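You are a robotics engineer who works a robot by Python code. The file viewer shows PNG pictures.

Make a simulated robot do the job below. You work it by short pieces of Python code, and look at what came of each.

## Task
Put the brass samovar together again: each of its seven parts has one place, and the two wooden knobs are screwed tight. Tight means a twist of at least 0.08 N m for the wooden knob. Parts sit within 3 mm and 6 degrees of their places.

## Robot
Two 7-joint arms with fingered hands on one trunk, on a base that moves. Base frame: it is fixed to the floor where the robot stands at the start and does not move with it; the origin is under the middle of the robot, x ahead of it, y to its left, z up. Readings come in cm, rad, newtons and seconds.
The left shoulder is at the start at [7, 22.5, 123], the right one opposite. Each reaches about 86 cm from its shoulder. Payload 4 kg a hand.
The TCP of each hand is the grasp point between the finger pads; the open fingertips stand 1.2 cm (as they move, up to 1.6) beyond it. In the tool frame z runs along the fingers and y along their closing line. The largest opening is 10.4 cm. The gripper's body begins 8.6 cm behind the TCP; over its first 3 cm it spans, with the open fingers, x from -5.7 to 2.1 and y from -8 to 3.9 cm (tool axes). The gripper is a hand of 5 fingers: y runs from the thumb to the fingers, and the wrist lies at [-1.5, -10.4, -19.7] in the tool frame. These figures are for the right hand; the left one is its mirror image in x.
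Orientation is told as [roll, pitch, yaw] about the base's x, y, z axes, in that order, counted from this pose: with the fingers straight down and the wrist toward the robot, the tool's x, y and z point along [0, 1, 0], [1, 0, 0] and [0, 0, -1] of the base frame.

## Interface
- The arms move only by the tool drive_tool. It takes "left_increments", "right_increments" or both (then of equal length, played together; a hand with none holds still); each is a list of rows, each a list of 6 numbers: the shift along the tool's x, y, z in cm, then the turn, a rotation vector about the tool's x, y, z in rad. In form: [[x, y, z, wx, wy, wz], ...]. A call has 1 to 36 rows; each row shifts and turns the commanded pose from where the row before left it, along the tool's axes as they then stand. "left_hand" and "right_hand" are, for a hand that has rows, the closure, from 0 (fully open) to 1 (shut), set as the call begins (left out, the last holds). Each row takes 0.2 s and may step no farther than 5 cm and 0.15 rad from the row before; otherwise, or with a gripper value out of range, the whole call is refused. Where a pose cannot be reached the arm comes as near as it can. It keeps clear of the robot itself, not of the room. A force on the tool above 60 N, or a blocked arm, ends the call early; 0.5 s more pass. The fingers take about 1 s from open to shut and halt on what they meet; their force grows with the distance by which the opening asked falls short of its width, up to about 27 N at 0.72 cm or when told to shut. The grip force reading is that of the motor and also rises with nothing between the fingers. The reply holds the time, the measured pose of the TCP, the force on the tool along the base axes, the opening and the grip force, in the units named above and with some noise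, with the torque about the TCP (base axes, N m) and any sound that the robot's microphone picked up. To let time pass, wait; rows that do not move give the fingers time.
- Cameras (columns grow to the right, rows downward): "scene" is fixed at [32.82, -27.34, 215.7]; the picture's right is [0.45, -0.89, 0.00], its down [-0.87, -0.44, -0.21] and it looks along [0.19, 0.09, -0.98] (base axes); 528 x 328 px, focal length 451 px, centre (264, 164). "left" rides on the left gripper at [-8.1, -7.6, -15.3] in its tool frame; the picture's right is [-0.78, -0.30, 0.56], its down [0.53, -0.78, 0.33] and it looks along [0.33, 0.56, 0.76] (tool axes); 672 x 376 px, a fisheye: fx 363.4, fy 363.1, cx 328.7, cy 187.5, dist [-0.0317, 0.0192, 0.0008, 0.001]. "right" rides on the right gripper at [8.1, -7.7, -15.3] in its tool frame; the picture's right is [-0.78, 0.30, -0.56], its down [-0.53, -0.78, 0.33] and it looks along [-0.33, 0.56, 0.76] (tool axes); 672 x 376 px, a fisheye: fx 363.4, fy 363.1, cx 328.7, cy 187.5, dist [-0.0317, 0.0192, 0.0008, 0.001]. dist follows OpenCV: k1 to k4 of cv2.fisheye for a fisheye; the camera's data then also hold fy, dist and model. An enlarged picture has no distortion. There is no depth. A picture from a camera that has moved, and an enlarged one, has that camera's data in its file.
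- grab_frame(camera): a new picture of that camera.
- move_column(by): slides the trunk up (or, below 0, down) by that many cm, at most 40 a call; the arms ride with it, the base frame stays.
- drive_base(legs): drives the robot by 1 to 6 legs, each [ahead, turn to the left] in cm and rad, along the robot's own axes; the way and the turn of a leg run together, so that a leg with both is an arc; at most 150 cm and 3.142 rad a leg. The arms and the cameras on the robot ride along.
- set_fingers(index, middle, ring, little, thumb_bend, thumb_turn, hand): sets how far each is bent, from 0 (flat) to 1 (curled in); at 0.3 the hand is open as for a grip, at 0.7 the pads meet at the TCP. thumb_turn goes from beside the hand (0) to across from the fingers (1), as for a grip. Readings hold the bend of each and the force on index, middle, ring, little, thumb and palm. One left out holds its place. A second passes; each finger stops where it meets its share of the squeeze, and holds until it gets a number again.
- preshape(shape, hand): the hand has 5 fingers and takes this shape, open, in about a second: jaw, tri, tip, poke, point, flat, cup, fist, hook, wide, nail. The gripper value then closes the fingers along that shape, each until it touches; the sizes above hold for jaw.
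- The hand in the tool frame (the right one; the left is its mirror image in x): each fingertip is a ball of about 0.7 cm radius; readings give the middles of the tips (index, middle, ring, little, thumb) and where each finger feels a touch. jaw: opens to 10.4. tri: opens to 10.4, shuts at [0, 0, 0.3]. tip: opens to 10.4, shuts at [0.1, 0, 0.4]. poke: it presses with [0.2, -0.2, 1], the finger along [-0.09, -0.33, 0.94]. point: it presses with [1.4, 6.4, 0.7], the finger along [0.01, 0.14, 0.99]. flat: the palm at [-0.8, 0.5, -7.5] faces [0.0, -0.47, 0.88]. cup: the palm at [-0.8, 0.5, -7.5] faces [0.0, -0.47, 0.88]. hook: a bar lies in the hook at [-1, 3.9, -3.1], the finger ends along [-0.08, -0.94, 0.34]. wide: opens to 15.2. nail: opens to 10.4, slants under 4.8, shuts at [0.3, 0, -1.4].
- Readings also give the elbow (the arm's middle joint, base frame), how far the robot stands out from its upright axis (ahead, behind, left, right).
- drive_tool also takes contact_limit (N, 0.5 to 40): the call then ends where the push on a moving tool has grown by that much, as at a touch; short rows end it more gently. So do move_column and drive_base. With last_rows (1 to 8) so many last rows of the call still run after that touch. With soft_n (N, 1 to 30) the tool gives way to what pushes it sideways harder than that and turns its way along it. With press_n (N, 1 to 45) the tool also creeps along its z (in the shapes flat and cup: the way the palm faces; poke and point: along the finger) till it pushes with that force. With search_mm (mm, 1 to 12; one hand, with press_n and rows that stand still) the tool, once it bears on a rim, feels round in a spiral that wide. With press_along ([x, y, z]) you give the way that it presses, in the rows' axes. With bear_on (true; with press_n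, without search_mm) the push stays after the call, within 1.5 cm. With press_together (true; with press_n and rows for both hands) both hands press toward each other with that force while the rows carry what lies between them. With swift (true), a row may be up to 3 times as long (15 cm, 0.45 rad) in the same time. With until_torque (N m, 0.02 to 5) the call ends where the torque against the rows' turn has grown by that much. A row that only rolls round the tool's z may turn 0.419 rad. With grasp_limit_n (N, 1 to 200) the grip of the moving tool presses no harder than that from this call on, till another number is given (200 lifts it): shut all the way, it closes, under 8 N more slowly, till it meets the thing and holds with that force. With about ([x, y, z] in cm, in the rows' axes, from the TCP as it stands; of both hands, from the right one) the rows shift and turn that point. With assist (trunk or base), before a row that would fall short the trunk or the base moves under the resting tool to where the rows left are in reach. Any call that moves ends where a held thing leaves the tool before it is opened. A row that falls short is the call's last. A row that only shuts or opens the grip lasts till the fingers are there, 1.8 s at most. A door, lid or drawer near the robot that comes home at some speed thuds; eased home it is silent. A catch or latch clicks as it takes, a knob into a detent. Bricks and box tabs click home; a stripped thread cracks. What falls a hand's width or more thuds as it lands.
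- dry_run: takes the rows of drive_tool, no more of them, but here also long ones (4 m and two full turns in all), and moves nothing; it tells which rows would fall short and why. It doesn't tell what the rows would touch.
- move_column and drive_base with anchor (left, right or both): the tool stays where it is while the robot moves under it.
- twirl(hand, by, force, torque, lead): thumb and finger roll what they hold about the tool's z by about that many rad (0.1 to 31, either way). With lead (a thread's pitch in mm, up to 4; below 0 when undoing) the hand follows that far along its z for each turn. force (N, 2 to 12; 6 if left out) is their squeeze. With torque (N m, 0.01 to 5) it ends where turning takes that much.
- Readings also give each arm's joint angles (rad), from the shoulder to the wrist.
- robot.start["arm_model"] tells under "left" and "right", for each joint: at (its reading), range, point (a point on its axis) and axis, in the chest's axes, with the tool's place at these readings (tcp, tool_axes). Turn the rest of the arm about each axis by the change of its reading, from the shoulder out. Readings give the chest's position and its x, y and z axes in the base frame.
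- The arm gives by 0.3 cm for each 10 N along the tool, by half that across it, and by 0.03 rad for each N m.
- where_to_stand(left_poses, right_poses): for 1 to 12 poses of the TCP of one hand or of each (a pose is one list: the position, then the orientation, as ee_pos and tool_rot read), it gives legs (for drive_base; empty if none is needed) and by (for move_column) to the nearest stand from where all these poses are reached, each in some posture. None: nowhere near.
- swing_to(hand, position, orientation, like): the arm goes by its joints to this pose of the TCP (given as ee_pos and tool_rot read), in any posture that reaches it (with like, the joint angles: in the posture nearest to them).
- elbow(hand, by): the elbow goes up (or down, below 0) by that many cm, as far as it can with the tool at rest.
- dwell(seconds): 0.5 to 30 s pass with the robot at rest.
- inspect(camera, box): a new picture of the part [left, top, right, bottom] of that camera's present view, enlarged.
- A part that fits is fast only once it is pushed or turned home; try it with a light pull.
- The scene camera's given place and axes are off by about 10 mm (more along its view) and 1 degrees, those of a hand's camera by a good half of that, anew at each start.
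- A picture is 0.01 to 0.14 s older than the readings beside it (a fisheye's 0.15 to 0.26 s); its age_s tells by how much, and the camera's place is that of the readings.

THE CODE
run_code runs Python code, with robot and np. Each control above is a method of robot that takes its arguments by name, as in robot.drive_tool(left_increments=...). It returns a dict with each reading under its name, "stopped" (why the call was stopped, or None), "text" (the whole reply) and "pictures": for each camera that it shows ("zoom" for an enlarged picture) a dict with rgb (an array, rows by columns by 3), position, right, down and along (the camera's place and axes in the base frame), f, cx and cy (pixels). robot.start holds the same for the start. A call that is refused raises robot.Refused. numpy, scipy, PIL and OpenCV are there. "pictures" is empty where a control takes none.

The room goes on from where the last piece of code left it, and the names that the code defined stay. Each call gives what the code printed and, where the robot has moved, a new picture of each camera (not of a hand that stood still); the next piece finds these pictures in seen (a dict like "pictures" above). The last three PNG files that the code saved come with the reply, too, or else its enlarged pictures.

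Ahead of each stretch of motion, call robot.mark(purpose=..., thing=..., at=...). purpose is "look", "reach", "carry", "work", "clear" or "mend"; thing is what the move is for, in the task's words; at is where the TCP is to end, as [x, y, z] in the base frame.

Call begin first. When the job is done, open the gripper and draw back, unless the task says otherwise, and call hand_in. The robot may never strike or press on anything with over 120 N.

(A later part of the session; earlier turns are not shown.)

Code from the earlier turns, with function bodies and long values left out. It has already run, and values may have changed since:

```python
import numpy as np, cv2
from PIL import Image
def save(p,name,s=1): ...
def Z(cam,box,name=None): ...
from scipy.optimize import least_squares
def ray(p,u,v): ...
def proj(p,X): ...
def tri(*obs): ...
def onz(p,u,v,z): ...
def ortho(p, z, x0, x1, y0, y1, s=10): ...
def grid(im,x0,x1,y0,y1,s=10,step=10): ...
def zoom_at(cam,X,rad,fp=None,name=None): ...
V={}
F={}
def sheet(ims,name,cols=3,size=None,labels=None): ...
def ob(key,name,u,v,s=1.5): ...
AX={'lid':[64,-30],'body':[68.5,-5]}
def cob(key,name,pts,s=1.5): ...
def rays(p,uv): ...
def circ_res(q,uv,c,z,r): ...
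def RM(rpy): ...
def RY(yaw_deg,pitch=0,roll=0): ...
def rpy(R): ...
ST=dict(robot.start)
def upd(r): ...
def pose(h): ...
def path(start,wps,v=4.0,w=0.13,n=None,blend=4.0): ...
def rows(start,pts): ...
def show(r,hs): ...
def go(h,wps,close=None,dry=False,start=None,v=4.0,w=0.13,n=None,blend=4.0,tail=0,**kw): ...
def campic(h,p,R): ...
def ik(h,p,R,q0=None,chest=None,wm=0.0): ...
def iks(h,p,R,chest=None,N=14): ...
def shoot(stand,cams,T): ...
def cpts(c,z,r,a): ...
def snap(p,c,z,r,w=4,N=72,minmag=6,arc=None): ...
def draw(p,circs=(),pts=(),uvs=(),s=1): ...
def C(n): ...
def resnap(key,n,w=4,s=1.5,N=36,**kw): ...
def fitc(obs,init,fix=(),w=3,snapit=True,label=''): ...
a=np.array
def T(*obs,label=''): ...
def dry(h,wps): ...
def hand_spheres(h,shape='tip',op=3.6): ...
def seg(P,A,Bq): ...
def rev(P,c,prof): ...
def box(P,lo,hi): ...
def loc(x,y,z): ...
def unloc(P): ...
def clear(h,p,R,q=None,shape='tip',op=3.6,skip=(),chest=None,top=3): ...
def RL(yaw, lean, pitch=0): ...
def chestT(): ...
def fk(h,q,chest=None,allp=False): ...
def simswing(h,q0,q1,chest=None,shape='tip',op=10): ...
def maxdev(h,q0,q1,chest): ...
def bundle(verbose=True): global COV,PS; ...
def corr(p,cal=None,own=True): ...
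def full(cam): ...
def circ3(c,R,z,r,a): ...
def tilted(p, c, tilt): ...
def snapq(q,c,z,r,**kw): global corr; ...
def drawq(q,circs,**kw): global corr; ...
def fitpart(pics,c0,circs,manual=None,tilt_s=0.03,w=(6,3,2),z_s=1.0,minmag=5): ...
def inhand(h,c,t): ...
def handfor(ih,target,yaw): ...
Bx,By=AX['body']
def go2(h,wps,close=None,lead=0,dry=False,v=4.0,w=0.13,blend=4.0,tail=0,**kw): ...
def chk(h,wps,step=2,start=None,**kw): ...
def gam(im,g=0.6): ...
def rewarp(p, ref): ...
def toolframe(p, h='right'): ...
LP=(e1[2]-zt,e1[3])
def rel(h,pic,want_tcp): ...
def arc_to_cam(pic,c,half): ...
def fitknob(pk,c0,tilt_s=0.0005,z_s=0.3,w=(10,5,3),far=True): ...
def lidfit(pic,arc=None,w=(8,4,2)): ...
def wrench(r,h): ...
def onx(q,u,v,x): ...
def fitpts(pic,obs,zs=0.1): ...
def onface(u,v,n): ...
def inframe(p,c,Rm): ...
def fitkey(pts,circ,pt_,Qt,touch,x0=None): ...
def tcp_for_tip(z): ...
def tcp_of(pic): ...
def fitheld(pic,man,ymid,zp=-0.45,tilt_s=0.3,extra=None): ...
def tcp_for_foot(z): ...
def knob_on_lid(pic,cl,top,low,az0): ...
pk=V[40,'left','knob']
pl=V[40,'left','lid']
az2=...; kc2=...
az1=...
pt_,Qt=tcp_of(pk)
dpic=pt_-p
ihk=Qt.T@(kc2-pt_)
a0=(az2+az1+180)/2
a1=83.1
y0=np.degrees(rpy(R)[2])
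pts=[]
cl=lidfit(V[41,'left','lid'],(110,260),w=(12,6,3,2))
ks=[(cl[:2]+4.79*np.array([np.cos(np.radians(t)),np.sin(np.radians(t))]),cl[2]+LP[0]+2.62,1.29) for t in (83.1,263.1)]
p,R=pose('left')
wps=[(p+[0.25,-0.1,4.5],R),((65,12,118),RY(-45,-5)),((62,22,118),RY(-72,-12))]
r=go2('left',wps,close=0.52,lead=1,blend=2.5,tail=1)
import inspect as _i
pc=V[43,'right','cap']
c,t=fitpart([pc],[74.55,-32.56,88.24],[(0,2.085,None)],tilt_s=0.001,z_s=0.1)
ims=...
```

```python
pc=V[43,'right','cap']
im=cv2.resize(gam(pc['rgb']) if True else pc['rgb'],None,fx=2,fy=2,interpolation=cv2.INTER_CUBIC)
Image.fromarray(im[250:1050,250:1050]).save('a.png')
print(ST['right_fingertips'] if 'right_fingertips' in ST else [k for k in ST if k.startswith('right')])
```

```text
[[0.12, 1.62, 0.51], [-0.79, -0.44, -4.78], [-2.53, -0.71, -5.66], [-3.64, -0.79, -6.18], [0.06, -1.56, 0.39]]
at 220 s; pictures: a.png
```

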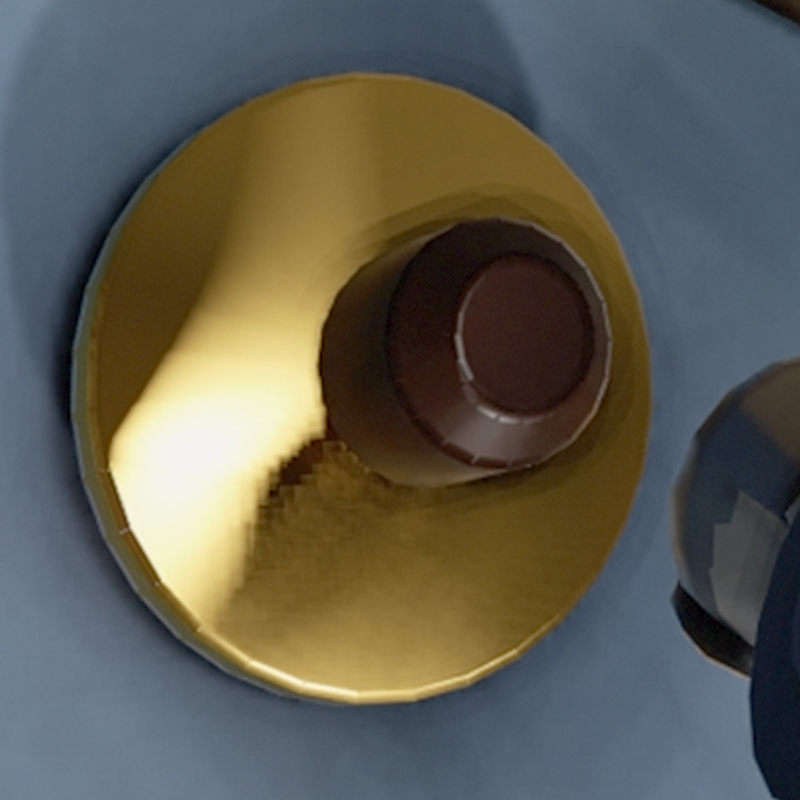

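```python
cv=lambda L:(np.array(L,float)+250)/2
rim=cv([(360,73),(520,115),(610,215),(651,370),(630,510),(555,625),(400,697),(250,662),(160,580),(97,400),(130,222),(240,105)])
sh=cv([(495,218),(570,250),(611,340),(585,425),(500,468),(420,430),(388,345),(420,255)])
tp=cv([(525,254),(592,335),(525,416),(458,335)])
bs=cv([(320,370),(345,455),(420,487),(345,285)])
q=corr(pc)
def f(x):
    return np.concatenate([circ_res(q,rim,x[:2],x[2],2.085),circ_res(q,sh,x[:2],x[3],x[4]),circ_res(q,tp,x[:2],x[5],x[6]),circ_res(q,bs,x[:2],x[7],x[4])])
r=least_squares(f,[74.55,-32.55,88.24,90.1,.8,90.4,.5,89.]);print(r.x,np.sqrt((r.fun**2).mean()))
capx=r.x
print('cap - tcp',capx[:3]-tcp_of(pc)[0])
print(rel('right',pc,[capx[0],capx[1],capx[3]-0.15]))
R=RY(np.radians(-10)) if abs(rpy(RY(-10))[2]+10)>1 and abs(rpy(RY(-10))[2]-np.radians(-10))>0.01 else RY(-10)
print(rpy(R),rpy(pose('right')[1]))
```

```text
[ 74.631 -32.477  88.343  90.07    0.794  90.419   0.494  88.943] 1.273537159673866
cap - tcp [ 0.158 -0.075 -7.518]
[ 74.618 -32.645  89.669]
[ 0.     0.    -0.175] [ 0.005 -0.002 -0.182]
at 220 s; pictures: none, as the robot has not moved
```

```python
R=RY(-10)
tgt=np.array([74.6,-32.61,89.95])
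print(clear('right',tgt,R,op=3.0))
robot.mark(purpose='reach',thing='chimney cap',at=tgt.round(1).tolist())
r=go2('right',[(tgt+[0,0,2.5],R),(tgt,R)],close=0.70,v=1.3,blend=1.0,tail=1)
shoot(44,['right'],{'cap':([74.55,-32.56,89.5],4)})
sheet([gam(V[44,'right','cap']['rgb'])],'a.png',1)
print(ST['right_fingertips'])
```

```text
[(3.0, 'table', 'finger'), (4.5, 'hR', 'cam'), (6.3, 'wall', 'finger')]
t 221.9 stopped: None
right pos [74.51, -32.53, 90.0] rot [ 0.34 -0.17 -9.85] F [0.3, 0.7, -0.4] M [0.01, -0.01, -0.06] open 2.68 grip 0.0 ff [0.1, 0.0, 0.0, 0.0, 0.0, 0.0]
   q [1.506, 0.634, -1.934, 1.433, -2.208, 0.777, -1.991] elbow [39.5, -46.58, 122.2] chest z 124.32
  > right joints allow a turn about the tool's z of: [1.92, -0.349]
[(44, 'right', 'cap')]
[[0.0, 2.15, 0.45], [-0.85, -0.28, -4.8], [-2.53, -0.71, -5.66], [-3.64, -0.79, -6.18], [0.06, -2.32, 0.26]]
at 222 s; pictures: scene, right, a.png
```

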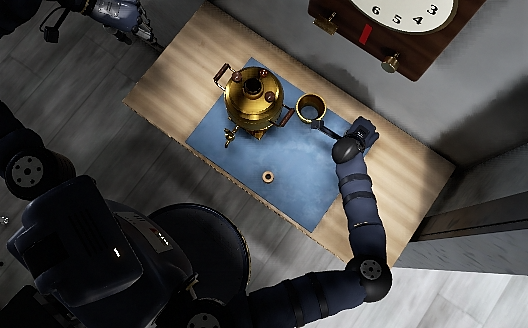

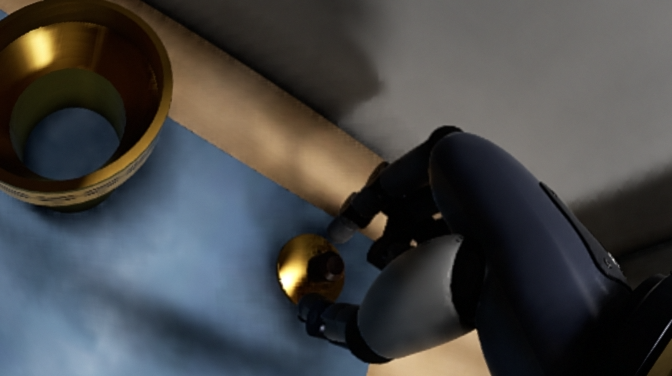

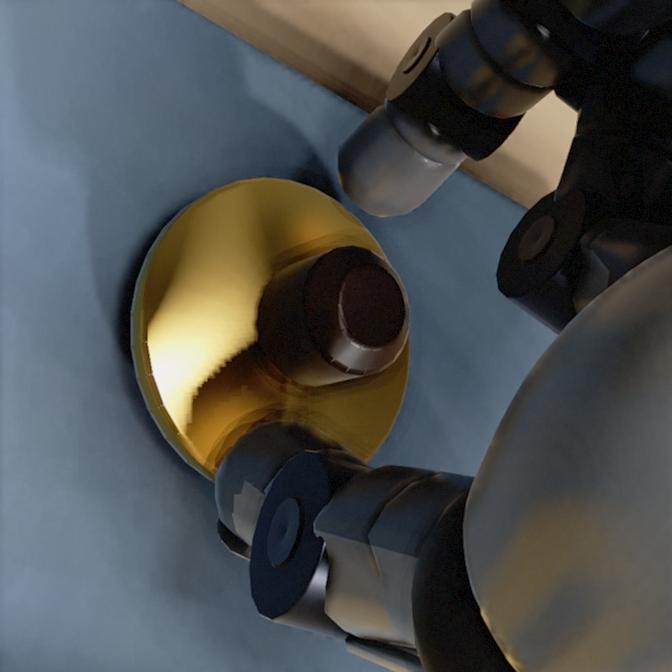

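```python
pc=V[44,'right','cap'];q=corr(pc)
rim=np.array([(265,178),(320,188),(200,202),(160,255),(146,340),(160,405),(200,462),(405,400),(380,450),(365,228)],float)
sh=np.array([(348,246),(390,265),(409,315),(395,358),(360,375),(320,352),(304,300),(316,262)],float)
tp=np.array([(368,264),(404,305),(375,347),(339,305)],float)
def f(x):
    return np.concatenate([circ_res(q,rim,x[:2],x[2],2.085),circ_res(q,sh,x[:2],x[2]+1.73,.794),circ_res(q,tp,x[:2],x[2]+2.076,.494)])
r=least_squares(f,[74.55,-32.55,88.24],loss='soft_l1');print(r.x,np.sqrt((r.fun**2).mean()))
pt_,Q=tcp_of(pc);print(pt_,Q.T@(r.x+[0,0,1.3]-pt_))
tips=[pt_+Q@np.array(t) for t in (ST['right_fingertips'][0],ST['right_fingertips'][4])]
sheet([draw(pc,[(r.x[:2],r.x[2],2.085),(r.x[:2],r.x[2]+1.73,.794)],tips+[r.x+[0,0,1.3]])],'a.png',1)
```

```text
[ 74.455 -32.446  88.365] 1.1908345316504971
[ 74.529 -32.464  90.059] [ 0.003 -0.077  0.394]
at 222 s; pictures: a.png
```

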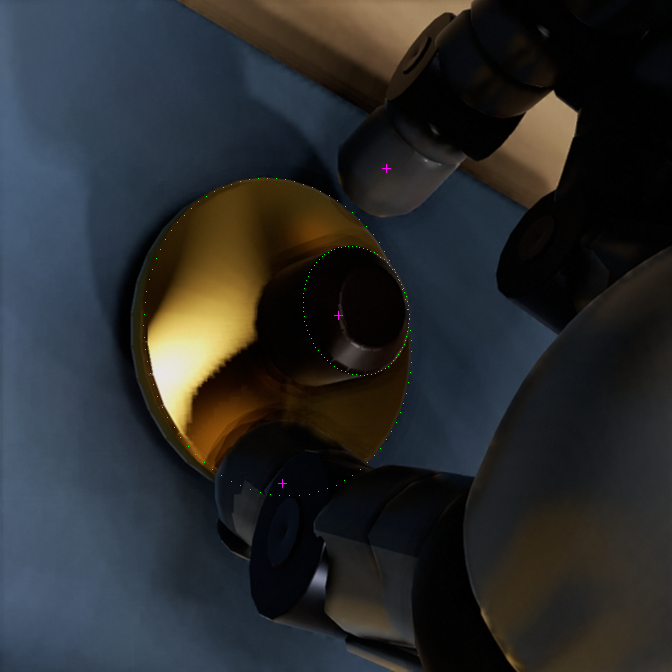

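```python
robot.mark(purpose='reach',thing='chimney cap',at=[74.5,-32.5,90.0])
r=upd(robot.drive_tool(right_increments=[[0]*6],right_hand=1.0,grasp_limit_n=8));show(r,['right'])
print(ST['right_fingertips'])
p0,R0=pose('right')
R=RY(-10)
wp=[(p0+[0,0,4],R),(np.array([70.5,-30,108]),R),(np.array([68.3,-19,117.]),R),(np.array([Bx,By-2,117.]),R),(np.array([Bx,By,115.3]),R)]
chk('right',wp,op=1.6)
go2('right',wp,dry=True)
shoot(45,['right'],{'cap':([74.55,-32.56,89.5],4)})
sheet([gam(V[45,'right','cap']['rgb'])],'a.png',1)
```

```text
t 223.0 stopped: None
right pos [74.51, -32.57, 90.0] rot [ 0.34 -0.17 -9.85] F [0.5, 0.3, -0.3] M [-0.01, -0.01, -0.01] open 0.96 grip 8.0 ff [6.7, 0.1, 0.1, 0.0, 6.7, 0.1]
   q [1.508, 0.635, -1.934, 1.433, -2.208, 0.777, -1.991] elbow [39.5, -46.58, 122.2] chest z 124.32
  > right joints allow a turn about the tool's z of: [1.92, -0.349]
[[0.16, 1.08, 0.38], [-0.89, -0.27, -4.88], [-2.43, -0.68, -5.75], [-3.64, -0.79, -6.4], [0.0, -1.5, 0.31]]
   [ 74.5 -32.6  91.2] [(3.9, 'hR', 'cam'), (4.3, 'table', 'finger')]
   [ 73.6 -32.   97.2] [(7.3, 'hR', 'cam'), (7.8, 'wall', 'finger')]
   [ 71.6 -30.7 104.2] [(9.0, 'table', 'finger'), (10.0, 'wall', 'finger')]
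   [ 70.  -27.4 110.1] [(8.8, 'clock', 'palm'), (9.0, 'table', 'finger')]
   [ 68.9 -21.7 114.7] [(7.0, 'clock', 'palm'), (9.0, 'table', 'finger')]
   [ 68.1 -15.2 117. ] [(7.2, 'clock', 'palm'), (8.8, 'body', 'thumb')]
   [ 67.7  -7.9 116.6] [(4.5, 'chimney', 'thumb'), (7.3, 'body', 'finger')]
   [ 67.6  -4.7 115.3] [(3.0, 'chimney', 'finger'), (6.0, 'body', 'finger')]
15 rows: every row is in reach
[(45, 'right', 'cap')]
at 223 s; pictures: scene, right, a.png
```

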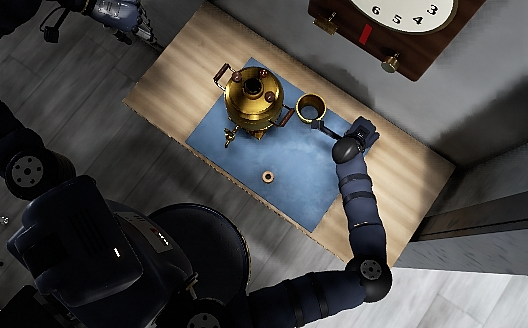

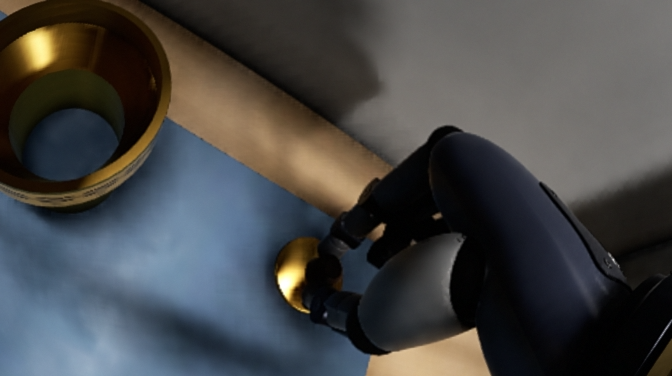

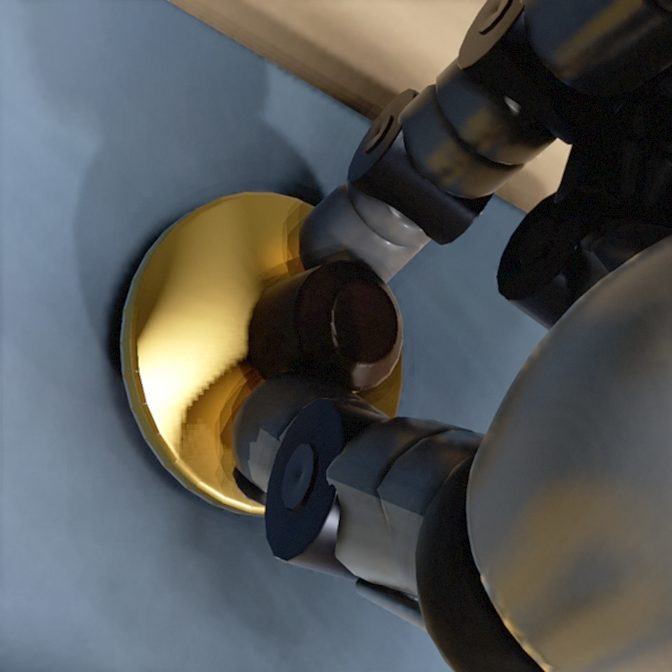

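```python
wp=[(p0+[0,0,4],R),(np.array([70.5,-30,108]),R),(np.array([68.3,-19,117.]),R),(np.array([Bx+.2,By-2,117.]),R),(np.array([Bx+.2,By-.03,115.0]),R)]
robot.mark(purpose='carry',thing='chimney cap',at=[67.9,-4.8,115.0])
r=go2('right',wp,v=3.2,tail=1)
shoot(46,['right','left','scene'],{'cap':([Bx,By,112],5)})
sheet([gam(V[46,c,'cap']['rgb']) for c in ['right','left','scene']],'a.png',2)
print(ST['right_fingertips'])
```

```text
t 227.0 stopped: None
right pos [63.53, -5.75, 114.86] rot [-0.29  0.29 -9.97] F [-0.1, 0.0, -0.6] M [0.01, 0.03, 0.0] open 0.74 grip 8.0 ff [7.6, 0.0, 0.1, 0.0, 7.7, 0.1]
   q [2.019, 0.227, -1.702, 1.815, -1.798, 1.433, -1.557] elbow [43.74, -34.94, 137.38] chest z 123.6
  > right joints allow a turn about the tool's z of: [1.745, -1.047]
[(46, 'right', 'cap'), (46, 'left', 'cap'), (46, 'scene', 'cap')]
[[0.09, 1.07, 0.53], [-0.85, -0.21, -5.86], [-2.56, -0.45, -6.42], [-3.73, -0.58, -7.07], [0.03, -1.54, 0.3]]
at 227 s; pictures: scene, right, a.png
```

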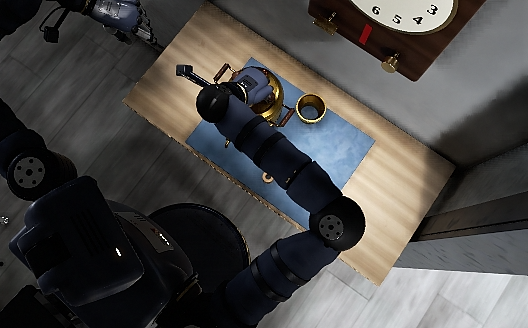

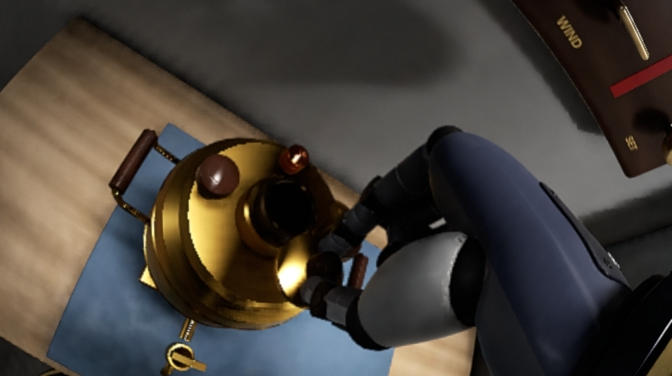

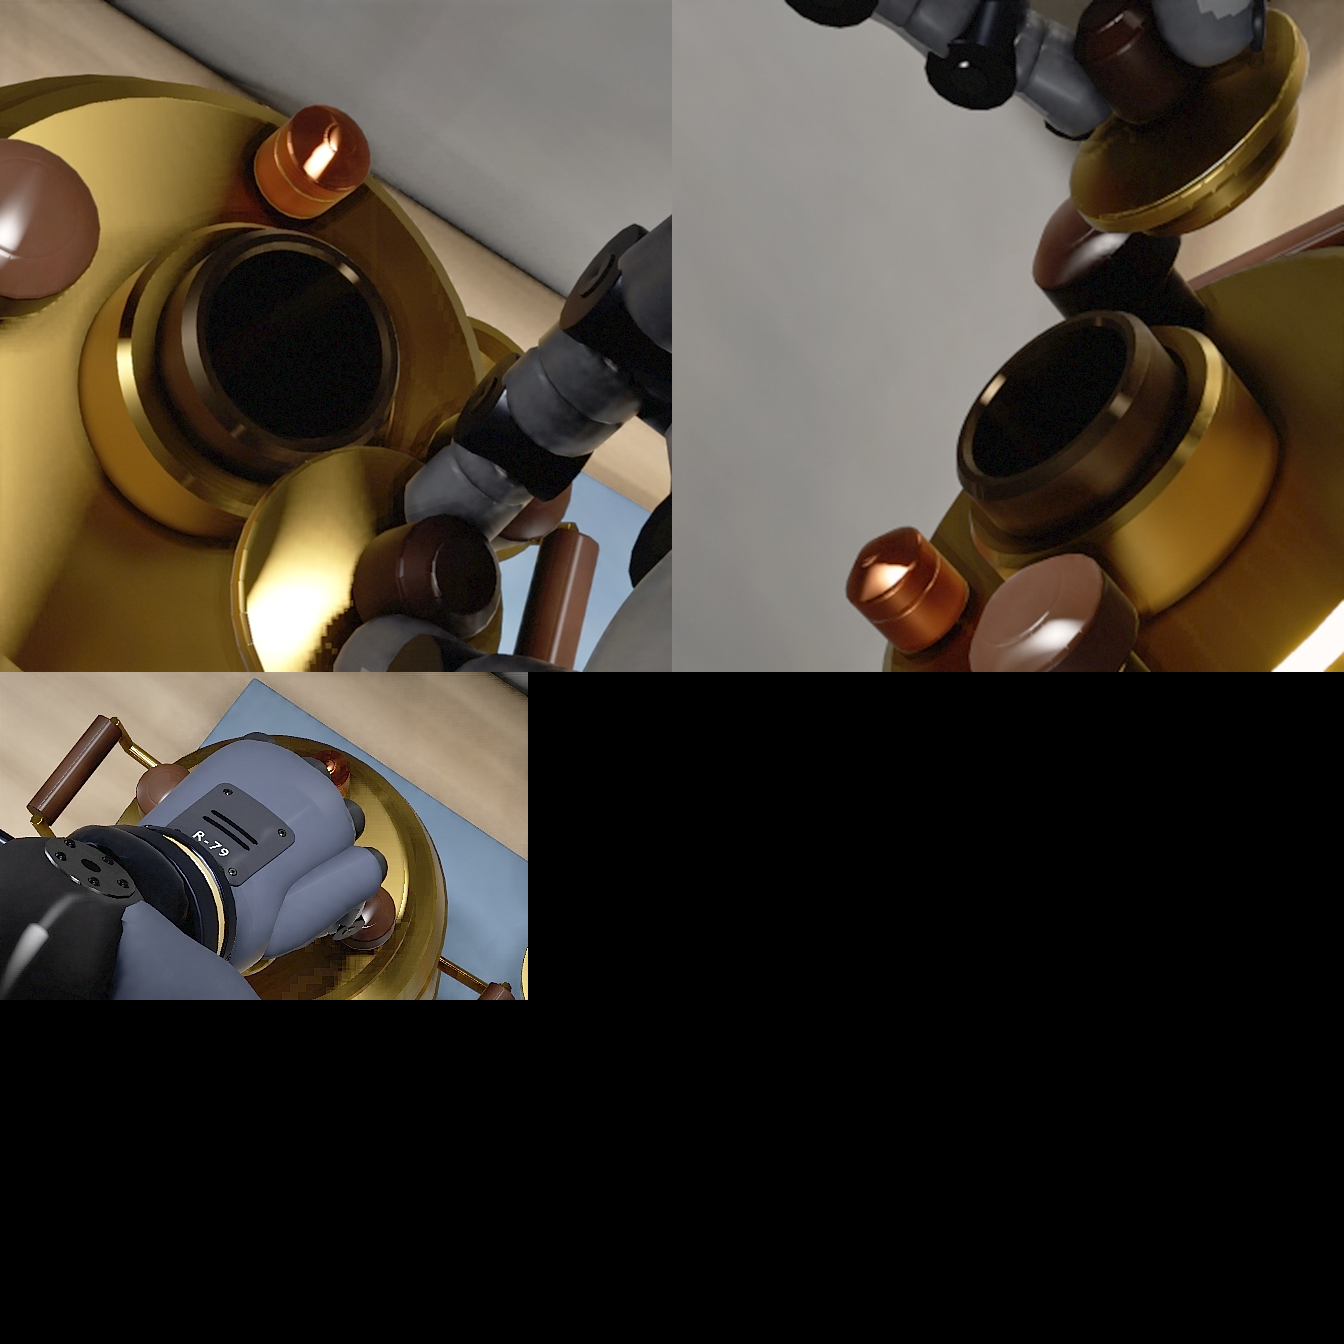

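```python
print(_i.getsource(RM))
R0=np.array([[0,1,0],[1,0,0],[0,0,-1.]])
print(RY(-10),rpy(pose('right')[1]))
import types,dis
used=set()
def gl(co):
    s={i.argval for i in dis.get_instructions(co) if i.opname=='LOAD_GLOBAL'}
    for k in co.co_consts:
        if isinstance(k,types.CodeType): s|=gl(k)
    return s
G=globals()
for n,v in list(G.items()):
    if isinstance(v,types.FunctionType) and v.__globals__ is G and n not in('f','cv','gl'):
        s={a for a in gl(v.__code__) if a in G and not isinstance(G[a],(types.FunctionType,types.ModuleType,type))}
        if s: print(n,s)
        used|=s
print(used)
```

```text
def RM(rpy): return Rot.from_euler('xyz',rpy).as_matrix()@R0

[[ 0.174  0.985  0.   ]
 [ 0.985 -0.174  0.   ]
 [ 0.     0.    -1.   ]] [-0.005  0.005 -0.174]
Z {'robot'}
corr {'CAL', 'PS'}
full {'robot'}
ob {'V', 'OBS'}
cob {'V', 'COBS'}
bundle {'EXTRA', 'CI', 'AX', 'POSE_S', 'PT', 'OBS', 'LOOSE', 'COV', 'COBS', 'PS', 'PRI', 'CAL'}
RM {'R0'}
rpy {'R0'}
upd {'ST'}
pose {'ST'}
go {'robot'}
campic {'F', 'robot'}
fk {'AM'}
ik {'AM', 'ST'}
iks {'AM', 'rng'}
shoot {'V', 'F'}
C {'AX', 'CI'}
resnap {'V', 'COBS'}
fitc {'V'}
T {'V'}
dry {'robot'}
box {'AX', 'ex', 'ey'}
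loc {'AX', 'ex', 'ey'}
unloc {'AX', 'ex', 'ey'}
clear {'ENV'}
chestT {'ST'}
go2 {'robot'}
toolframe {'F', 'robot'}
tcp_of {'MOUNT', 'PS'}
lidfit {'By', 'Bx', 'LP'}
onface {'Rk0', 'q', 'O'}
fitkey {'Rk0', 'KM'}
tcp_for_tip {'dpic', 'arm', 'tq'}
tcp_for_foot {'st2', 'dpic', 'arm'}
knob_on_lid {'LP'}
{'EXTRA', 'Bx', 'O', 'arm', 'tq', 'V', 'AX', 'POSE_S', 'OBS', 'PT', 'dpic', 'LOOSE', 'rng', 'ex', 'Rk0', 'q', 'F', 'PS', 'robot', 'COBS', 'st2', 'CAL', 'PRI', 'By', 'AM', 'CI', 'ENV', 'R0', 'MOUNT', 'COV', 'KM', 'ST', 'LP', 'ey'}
at 227 s; pictures: none, as the robot has not moved
```

```python
shoot(47,['right','left'],{'both':([65.7,-5.2,112],5.5),'cap':([63.4,-5.75,113.3],3.2),'chim':([Bx,By,110.5],3.5)})
sheet([gam(V[47,c_,k_]['rgb']) for c_ in ['right','left'] for k_ in ['cap','chim']],'a.png',2)
```

```text
[(47, 'right', 'both'), (47, 'right', 'cap'), (47, 'right', 'chim'), (47, 'left', 'both'), (47, 'left', 'cap'), (47, 'left', 'chim')]
at 227 s; pictures: a.png
```

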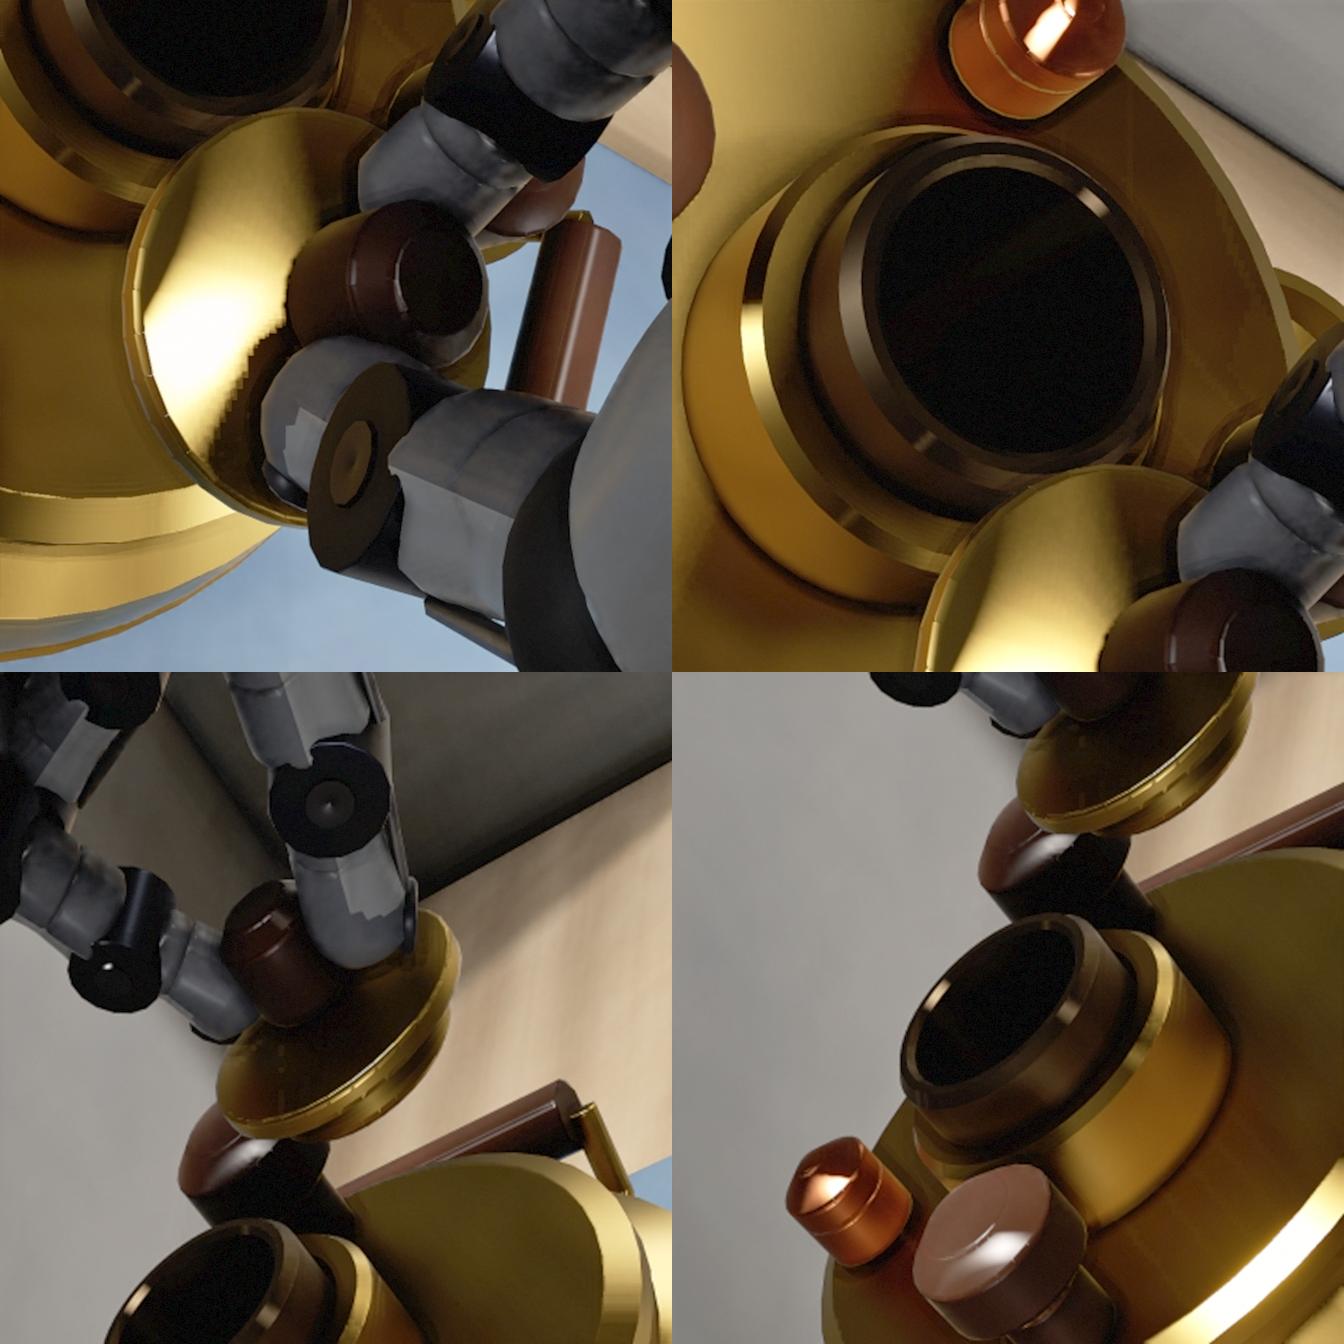

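```python
pr=V[47,'right','cap'];pl=V[47,'left','cap']
rimR=np.array([(290,108),(350,117),(215,137),(165,195),(140,280),(147,375),(185,450),(240,497),(491,350),(486,385)],float)
shR=np.array([(415,200),(460,222),(488,280),(478,335),(450,366),(375,330),(352,280),(368,222)],float)
tpR=np.array([(440,222),(483,285),(448,335),(399,280)],float)
bsR=np.array([(287,300),(300,250),(298,335)],float)
CAPM=[(0,2.085),(1.73,.794),(2.076,.494),(.6,.794)]
def fitcap(obs,c0):
    fn=lambda x:np.concatenate([circ_res(tilted(p_,x[:3],x[3:]),uv,(0,0),*CAPM[i]) for p_,i,uv in obs]+[x[3:]/0.3])
    rr=least_squares(fn,[*c0,0,0],loss='soft_l1');sd=np.sqrt(np.diag(np.linalg.pinv(rr.jac.T@rr.jac)))
    print(rr.x[:3],np.degrees(rr.x[3:]),'rms %.2f'%np.sqrt((rr.fun**2).mean()),sd[:3],np.degrees(sd[3:]));return rr.x
xr=fitcap([(pr,0,rimR),(pr,1,shR),(pr,2,tpR),(pr,3,bsR)],[63.4,-5.75,113.1])
pt_,Q=tcp_of(pr);print('in hand',Q.T@(xr[:3]-pt_),pt_)
def drawcap(p_,x,s=1):
    qq=tilted(p_,x[:3],x[3:]);im=gam(p_['rgb']).copy()
    if s!=1: im=cv2.resize(im,None,fx=s,fy=s,interpolation=cv2.INTER_CUBIC)
    for z,rr in CAPM+[(-1.05,1.55)]:
        for u,v in proj(qq,cpts((0,0),z,rr,np.linspace(0,2*np.pi,90)))*s-.5:
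            if 0<=u<im.shape[1]-1 and 0<=v<im.shape[0]-1: im[int(round(v)),int(round(u))]=(0,255,0)
    return im
sheet([drawcap(pr,xr,2)[150:1150,150:1150]],'a.png',1);sheet([drawcap(pl,xr,2)[350:1050,350:1050]],'b.png',1)
for c_ in ['right','left']:
    cc,_t=fitpart([V[47,c_,'chim']],[Bx,By,111.0],[(0,1.68,None)],tilt_s=0.001,w=(10,5,2),z_s=0.3,minmag=2)
    print(c_,tcp_of(V[47,c_,'chim'])[0],tcp_of(V[47,c_,'cap'])[0],tcp_of(V[47,c_,'both'])[0])
    globals()['ch_'+c_]=cc
sheet([gam(draw(V[47,c_,'chim'],[(cc[:2],cc[2],1.68)])) for c_,cc in [('right',ch_right),('left',ch_left)]],'c.png',2)
```

```text
[ 63.437  -5.53  113.266] [0.428 0.312] rms 2.15 [0.017 0.021 0.036] [0.212 0.332]
in hand [ 0.113 -0.155  1.648] [ 63.575  -5.663 114.914]
part at [ 67.589  -4.667 111.023] tilt deg [-0.003 -0.001] rms 0.82 n 30 sd [0.016 0.015 0.033] [0.057 0.057]
right [ 63.575  -5.663 114.914] [ 63.575  -5.663 114.914] [ 63.575  -5.663 114.914]
part at [ 67.014  -3.516 111.79 ] tilt deg [-0.021 -0.034] rms 0.96 n 40 sd [0.056 0.116 0.069] [0.061 0.07 ]
left [ 61.858  21.832 117.922] [ 61.858  21.832 117.922] [ 61.858  21.832 117.922]
at 227 s; pictures: a.png, b.png, c.png
```

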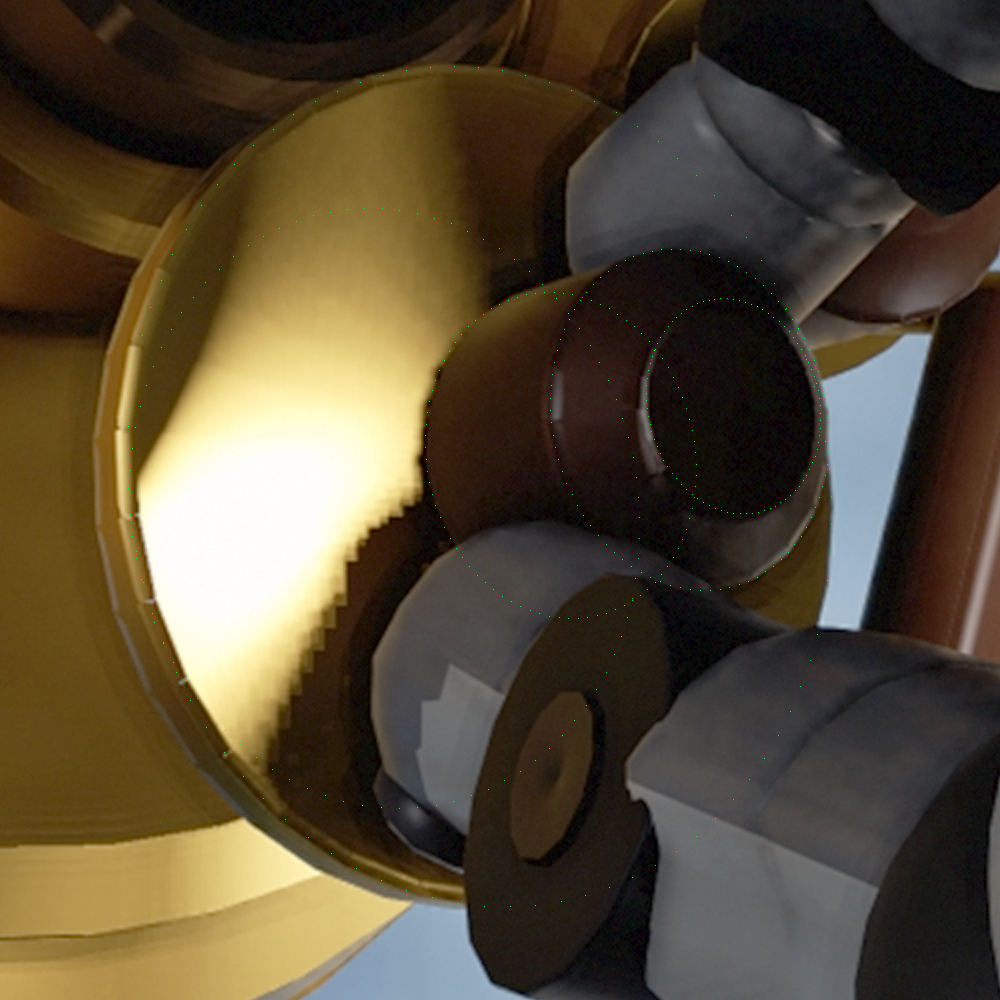

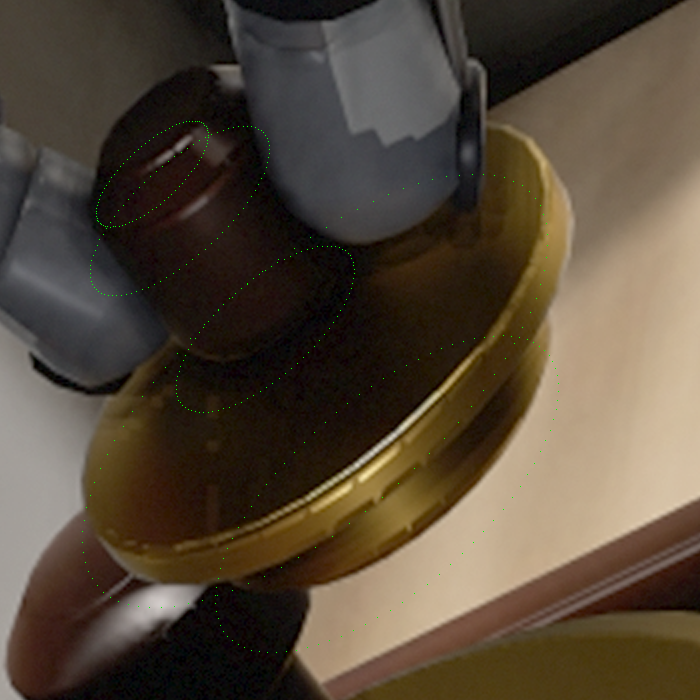

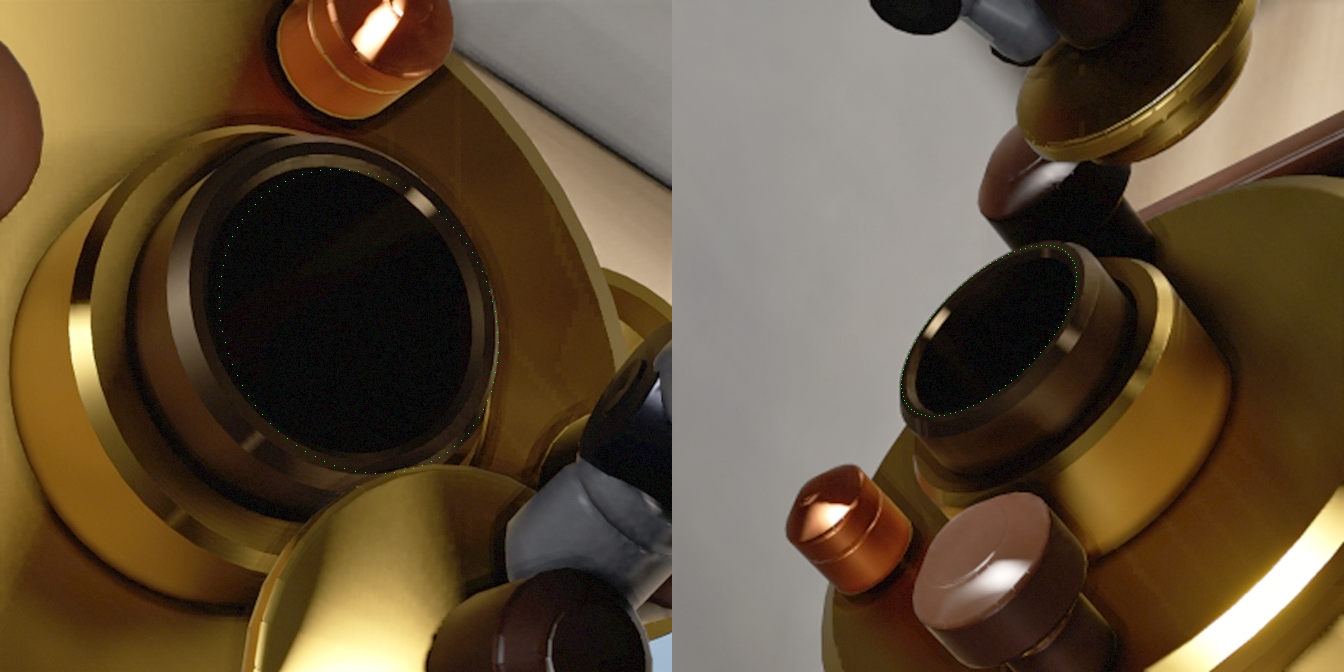

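```python
cR=np.array([(325,167),(250,190),(212,250),(204,305),(225,380),(280,435),(345,454),(420,435),(465,375),(472,310),(450,240),(400,188)],float)
cL=np.array([(1050,257),(1072,264),(1077,285),(1060,335),(1020,380),(970,410),(935,416),(916,395),(922,355),(955,310),(1000,272)],float)-[672,0]
res={}
for c_,uv in [('right',cR),('left',cL)]:
    p_=V[47,c_,'chim'];qq=corr(p_)
    for fix in ('r','z'):
        fn=(lambda x:circ_res(qq,uv,x[:2],x[2],1.68)) if fix=='r' else (lambda x:circ_res(qq,uv,x[:2],111.0,x[2]))
        rr=least_squares(fn,[Bx,By,111.0 if fix=='r' else 1.68]);print(c_,fix,rr.x,np.sqrt((rr.fun**2).mean()));res[c_,fix]=rr.x
print(LP)
lf=lidfit(V[47,'right','both']);
sheet([gam(draw(V[47,'right','both'],[(lf[:2],lf[2]+LP[0],LP[1]),(res['right','r'][:2],res['right','r'][2],1.68),(lf[:2],lf[2],2.62)])),gam(draw(V[47,'left','both'],[(res['left','z'][:2],111.,1.68)]))],'a.png',2)
```

```text
right r [ 68.022  -4.756 110.192] 2.8577734709840787
right z [67.618 -4.413  1.611] 2.8577734709835596
left r [ 68.091  -5.8   110.254] 0.8578436630237571
left z [67.49  -4.572  1.621] 0.8578436630124755
(np.float64(-2.0060077764051982), np.float64(5.799128633479223))
part at [ 67.627  -4.621 110.022] tilt deg [-0.005 -0.001] rms 0.76 n 21 sd [0.014 0.017 0.027] [0.057 0.056]
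at 227 s; pictures: a.png
```

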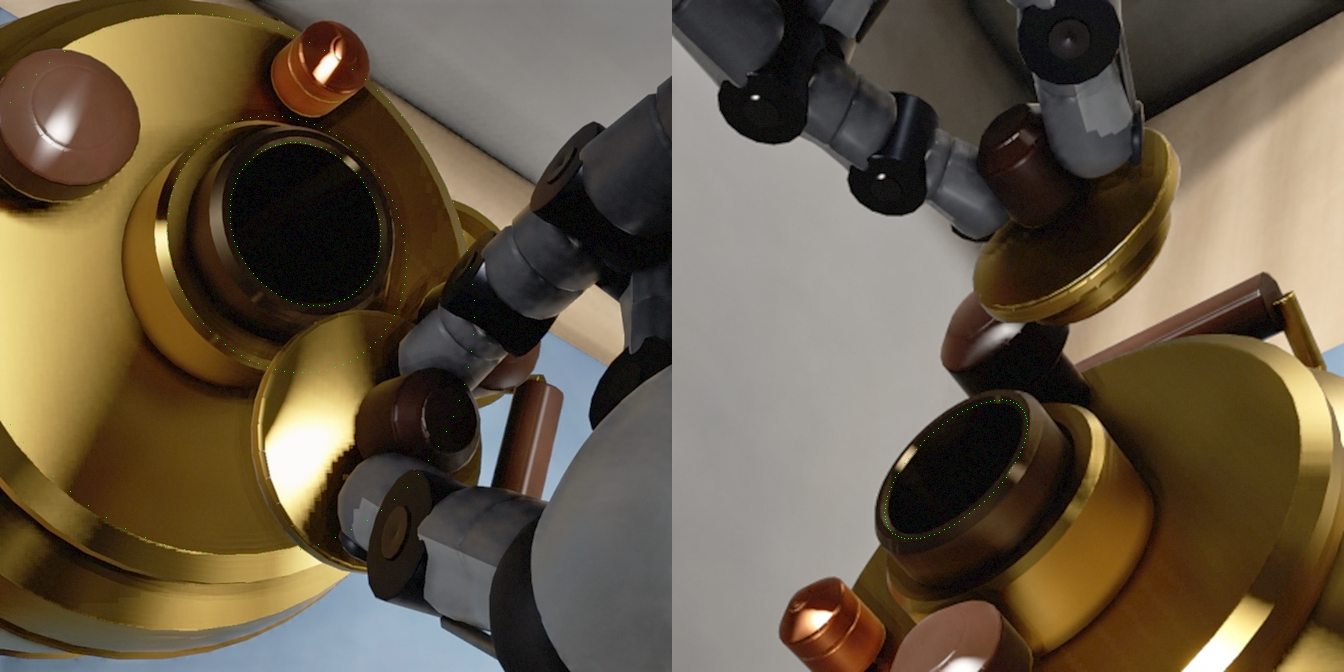

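```python
cvl=lambda L:(np.array(L,float)+350)/2
rimL=cvl([(497,124),(538,165),(548,230),(520,295),(480,350),(410,425),(330,480),(250,522),(180,545),(120,545),(88,500),(90,450),(125,385)])
shL=cvl([(165,222),(215,198)]);tpL=cvl([(150,168),(190,143)]);bsL=cvl([(175,335),(220,359),(270,350),(310,315)])
def shifted(qq,d):
    o=dict(qq);o['position']=qq['position']+d;return o
def fn(x):
    c,t,ch,ri,d=x[:3],x[3:5],x[5:8],x[8],x[9:12]
    o=[circ_res(tilted(pr,c,t),uv,(0,0),*CAPM[i]) for i,uv in enumerate([rimR,shR,tpR,bsR])]
    o+=[circ_res(tilted(pl,c-d,t),uv,(0,0),*CAPM[i]) for i,uv in enumerate([rimL,shL,tpL,bsL])]
    o+=[circ_res(corr(V[47,'right','chim']),cR,ch[:2],ch[2],ri),circ_res(corr(V[47,'left','chim']),cL,(ch-d)[:2],(ch-d)[2],ri),d/0.3,t/0.3]
    return np.concatenate(o)
rr=least_squares(fn,[*xr,Bx,By,111,1.6,0,0,0],loss='soft_l1');x=rr.x;sd=np.sqrt(np.diag(np.linalg.pinv(rr.jac.T@rr.jac)))
print('cap',x[:3],np.degrees(x[3:5]),'chim',x[5:8],x[8],'d',x[9:],'rms',np.sqrt((rr.fun**2).mean()),sd)
xj=x.copy()
sheet([drawcap(pl,np.r_[x[:3]-x[9:],x[3:5]],2)[350:1050,350:1050],gam(draw(V[47,'right','chim'],[(x[5:7],x[7],x[8]),(x[5:7],x[7],1.82),(x[5:7],x[7]-.2,2.02),(x[5:7],x[7]-3,2.62)]))],'a.png',2)
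```

```text
cap [ 63.457  -5.55  113.233] [ 0.353 -0.203] chim [ 67.833  -4.584 110.591] 1.6423331753181063 d [ 0.058  0.587 -0.046] rms 2.372559183267778 [0.017 0.021 0.036 0.004 0.005 0.026 0.023 0.045 0.008 0.056 0.142 0.075]
at 227 s; pictures: a.png
```

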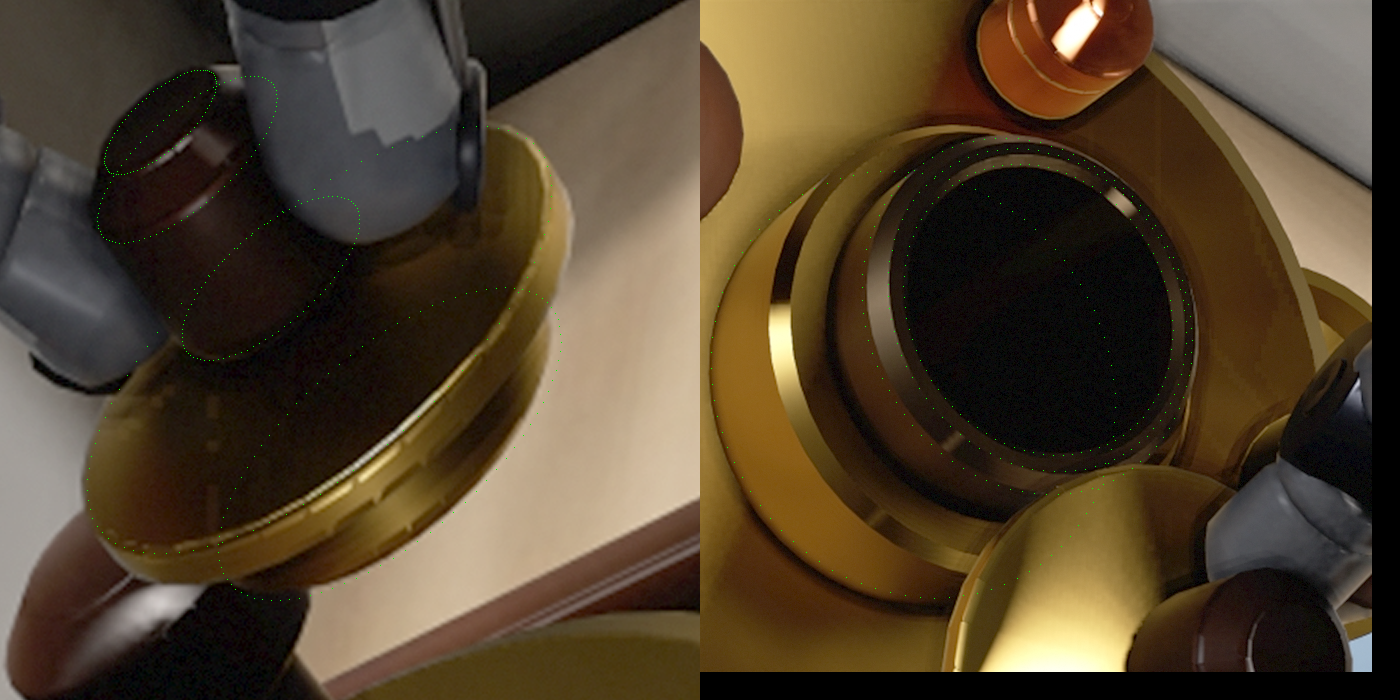

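```python
pn,Rn=pose('right')
off=xj[5:8]-xj[:3]
t1=pn+[off[0],off[1],0];t2=t1-[0,0,1.0]
Rh=RY(-10)
robot.mark(purpose='carry',thing='chimney cap',at=t2.round(1).tolist())
r=go2('right',[(t1-[.3,.05,.1],Rh),(t2,Rh)],v=1.5,blend=0.6,tail=1)
print(t2)
shoot(48,['right','left'],{'both':([Bx,By,111.3],3.8)})
sheet([gam(V[48,c_,'both']['rgb']) for c_ in ['right','left']],'a.png',2)
```

```text
t 228.6 stopped: None
right pos [67.83, -5.1, 113.69] rot [ -0.29  -0.29 -10.03] F [0.3, 0.4, -0.4] M [0.0, -0.01, 0.0] open 0.79 grip 8.2 ff [7.9, 0.0, 0.1, 0.0, 7.9, 0.0]
   q [1.974, 0.164, -1.728, 1.656, -1.834, 1.382, -1.637] elbow [45.19, -33.1, 136.07] chest z 123.6
  > right joints allow a turn about the tool's z of: [1.396, -1.047]
[ 67.906  -4.785 113.86 ]
[(48, 'right', 'both'), (48, 'left', 'both')]
at 229 s; pictures: scene, right, a.png
```

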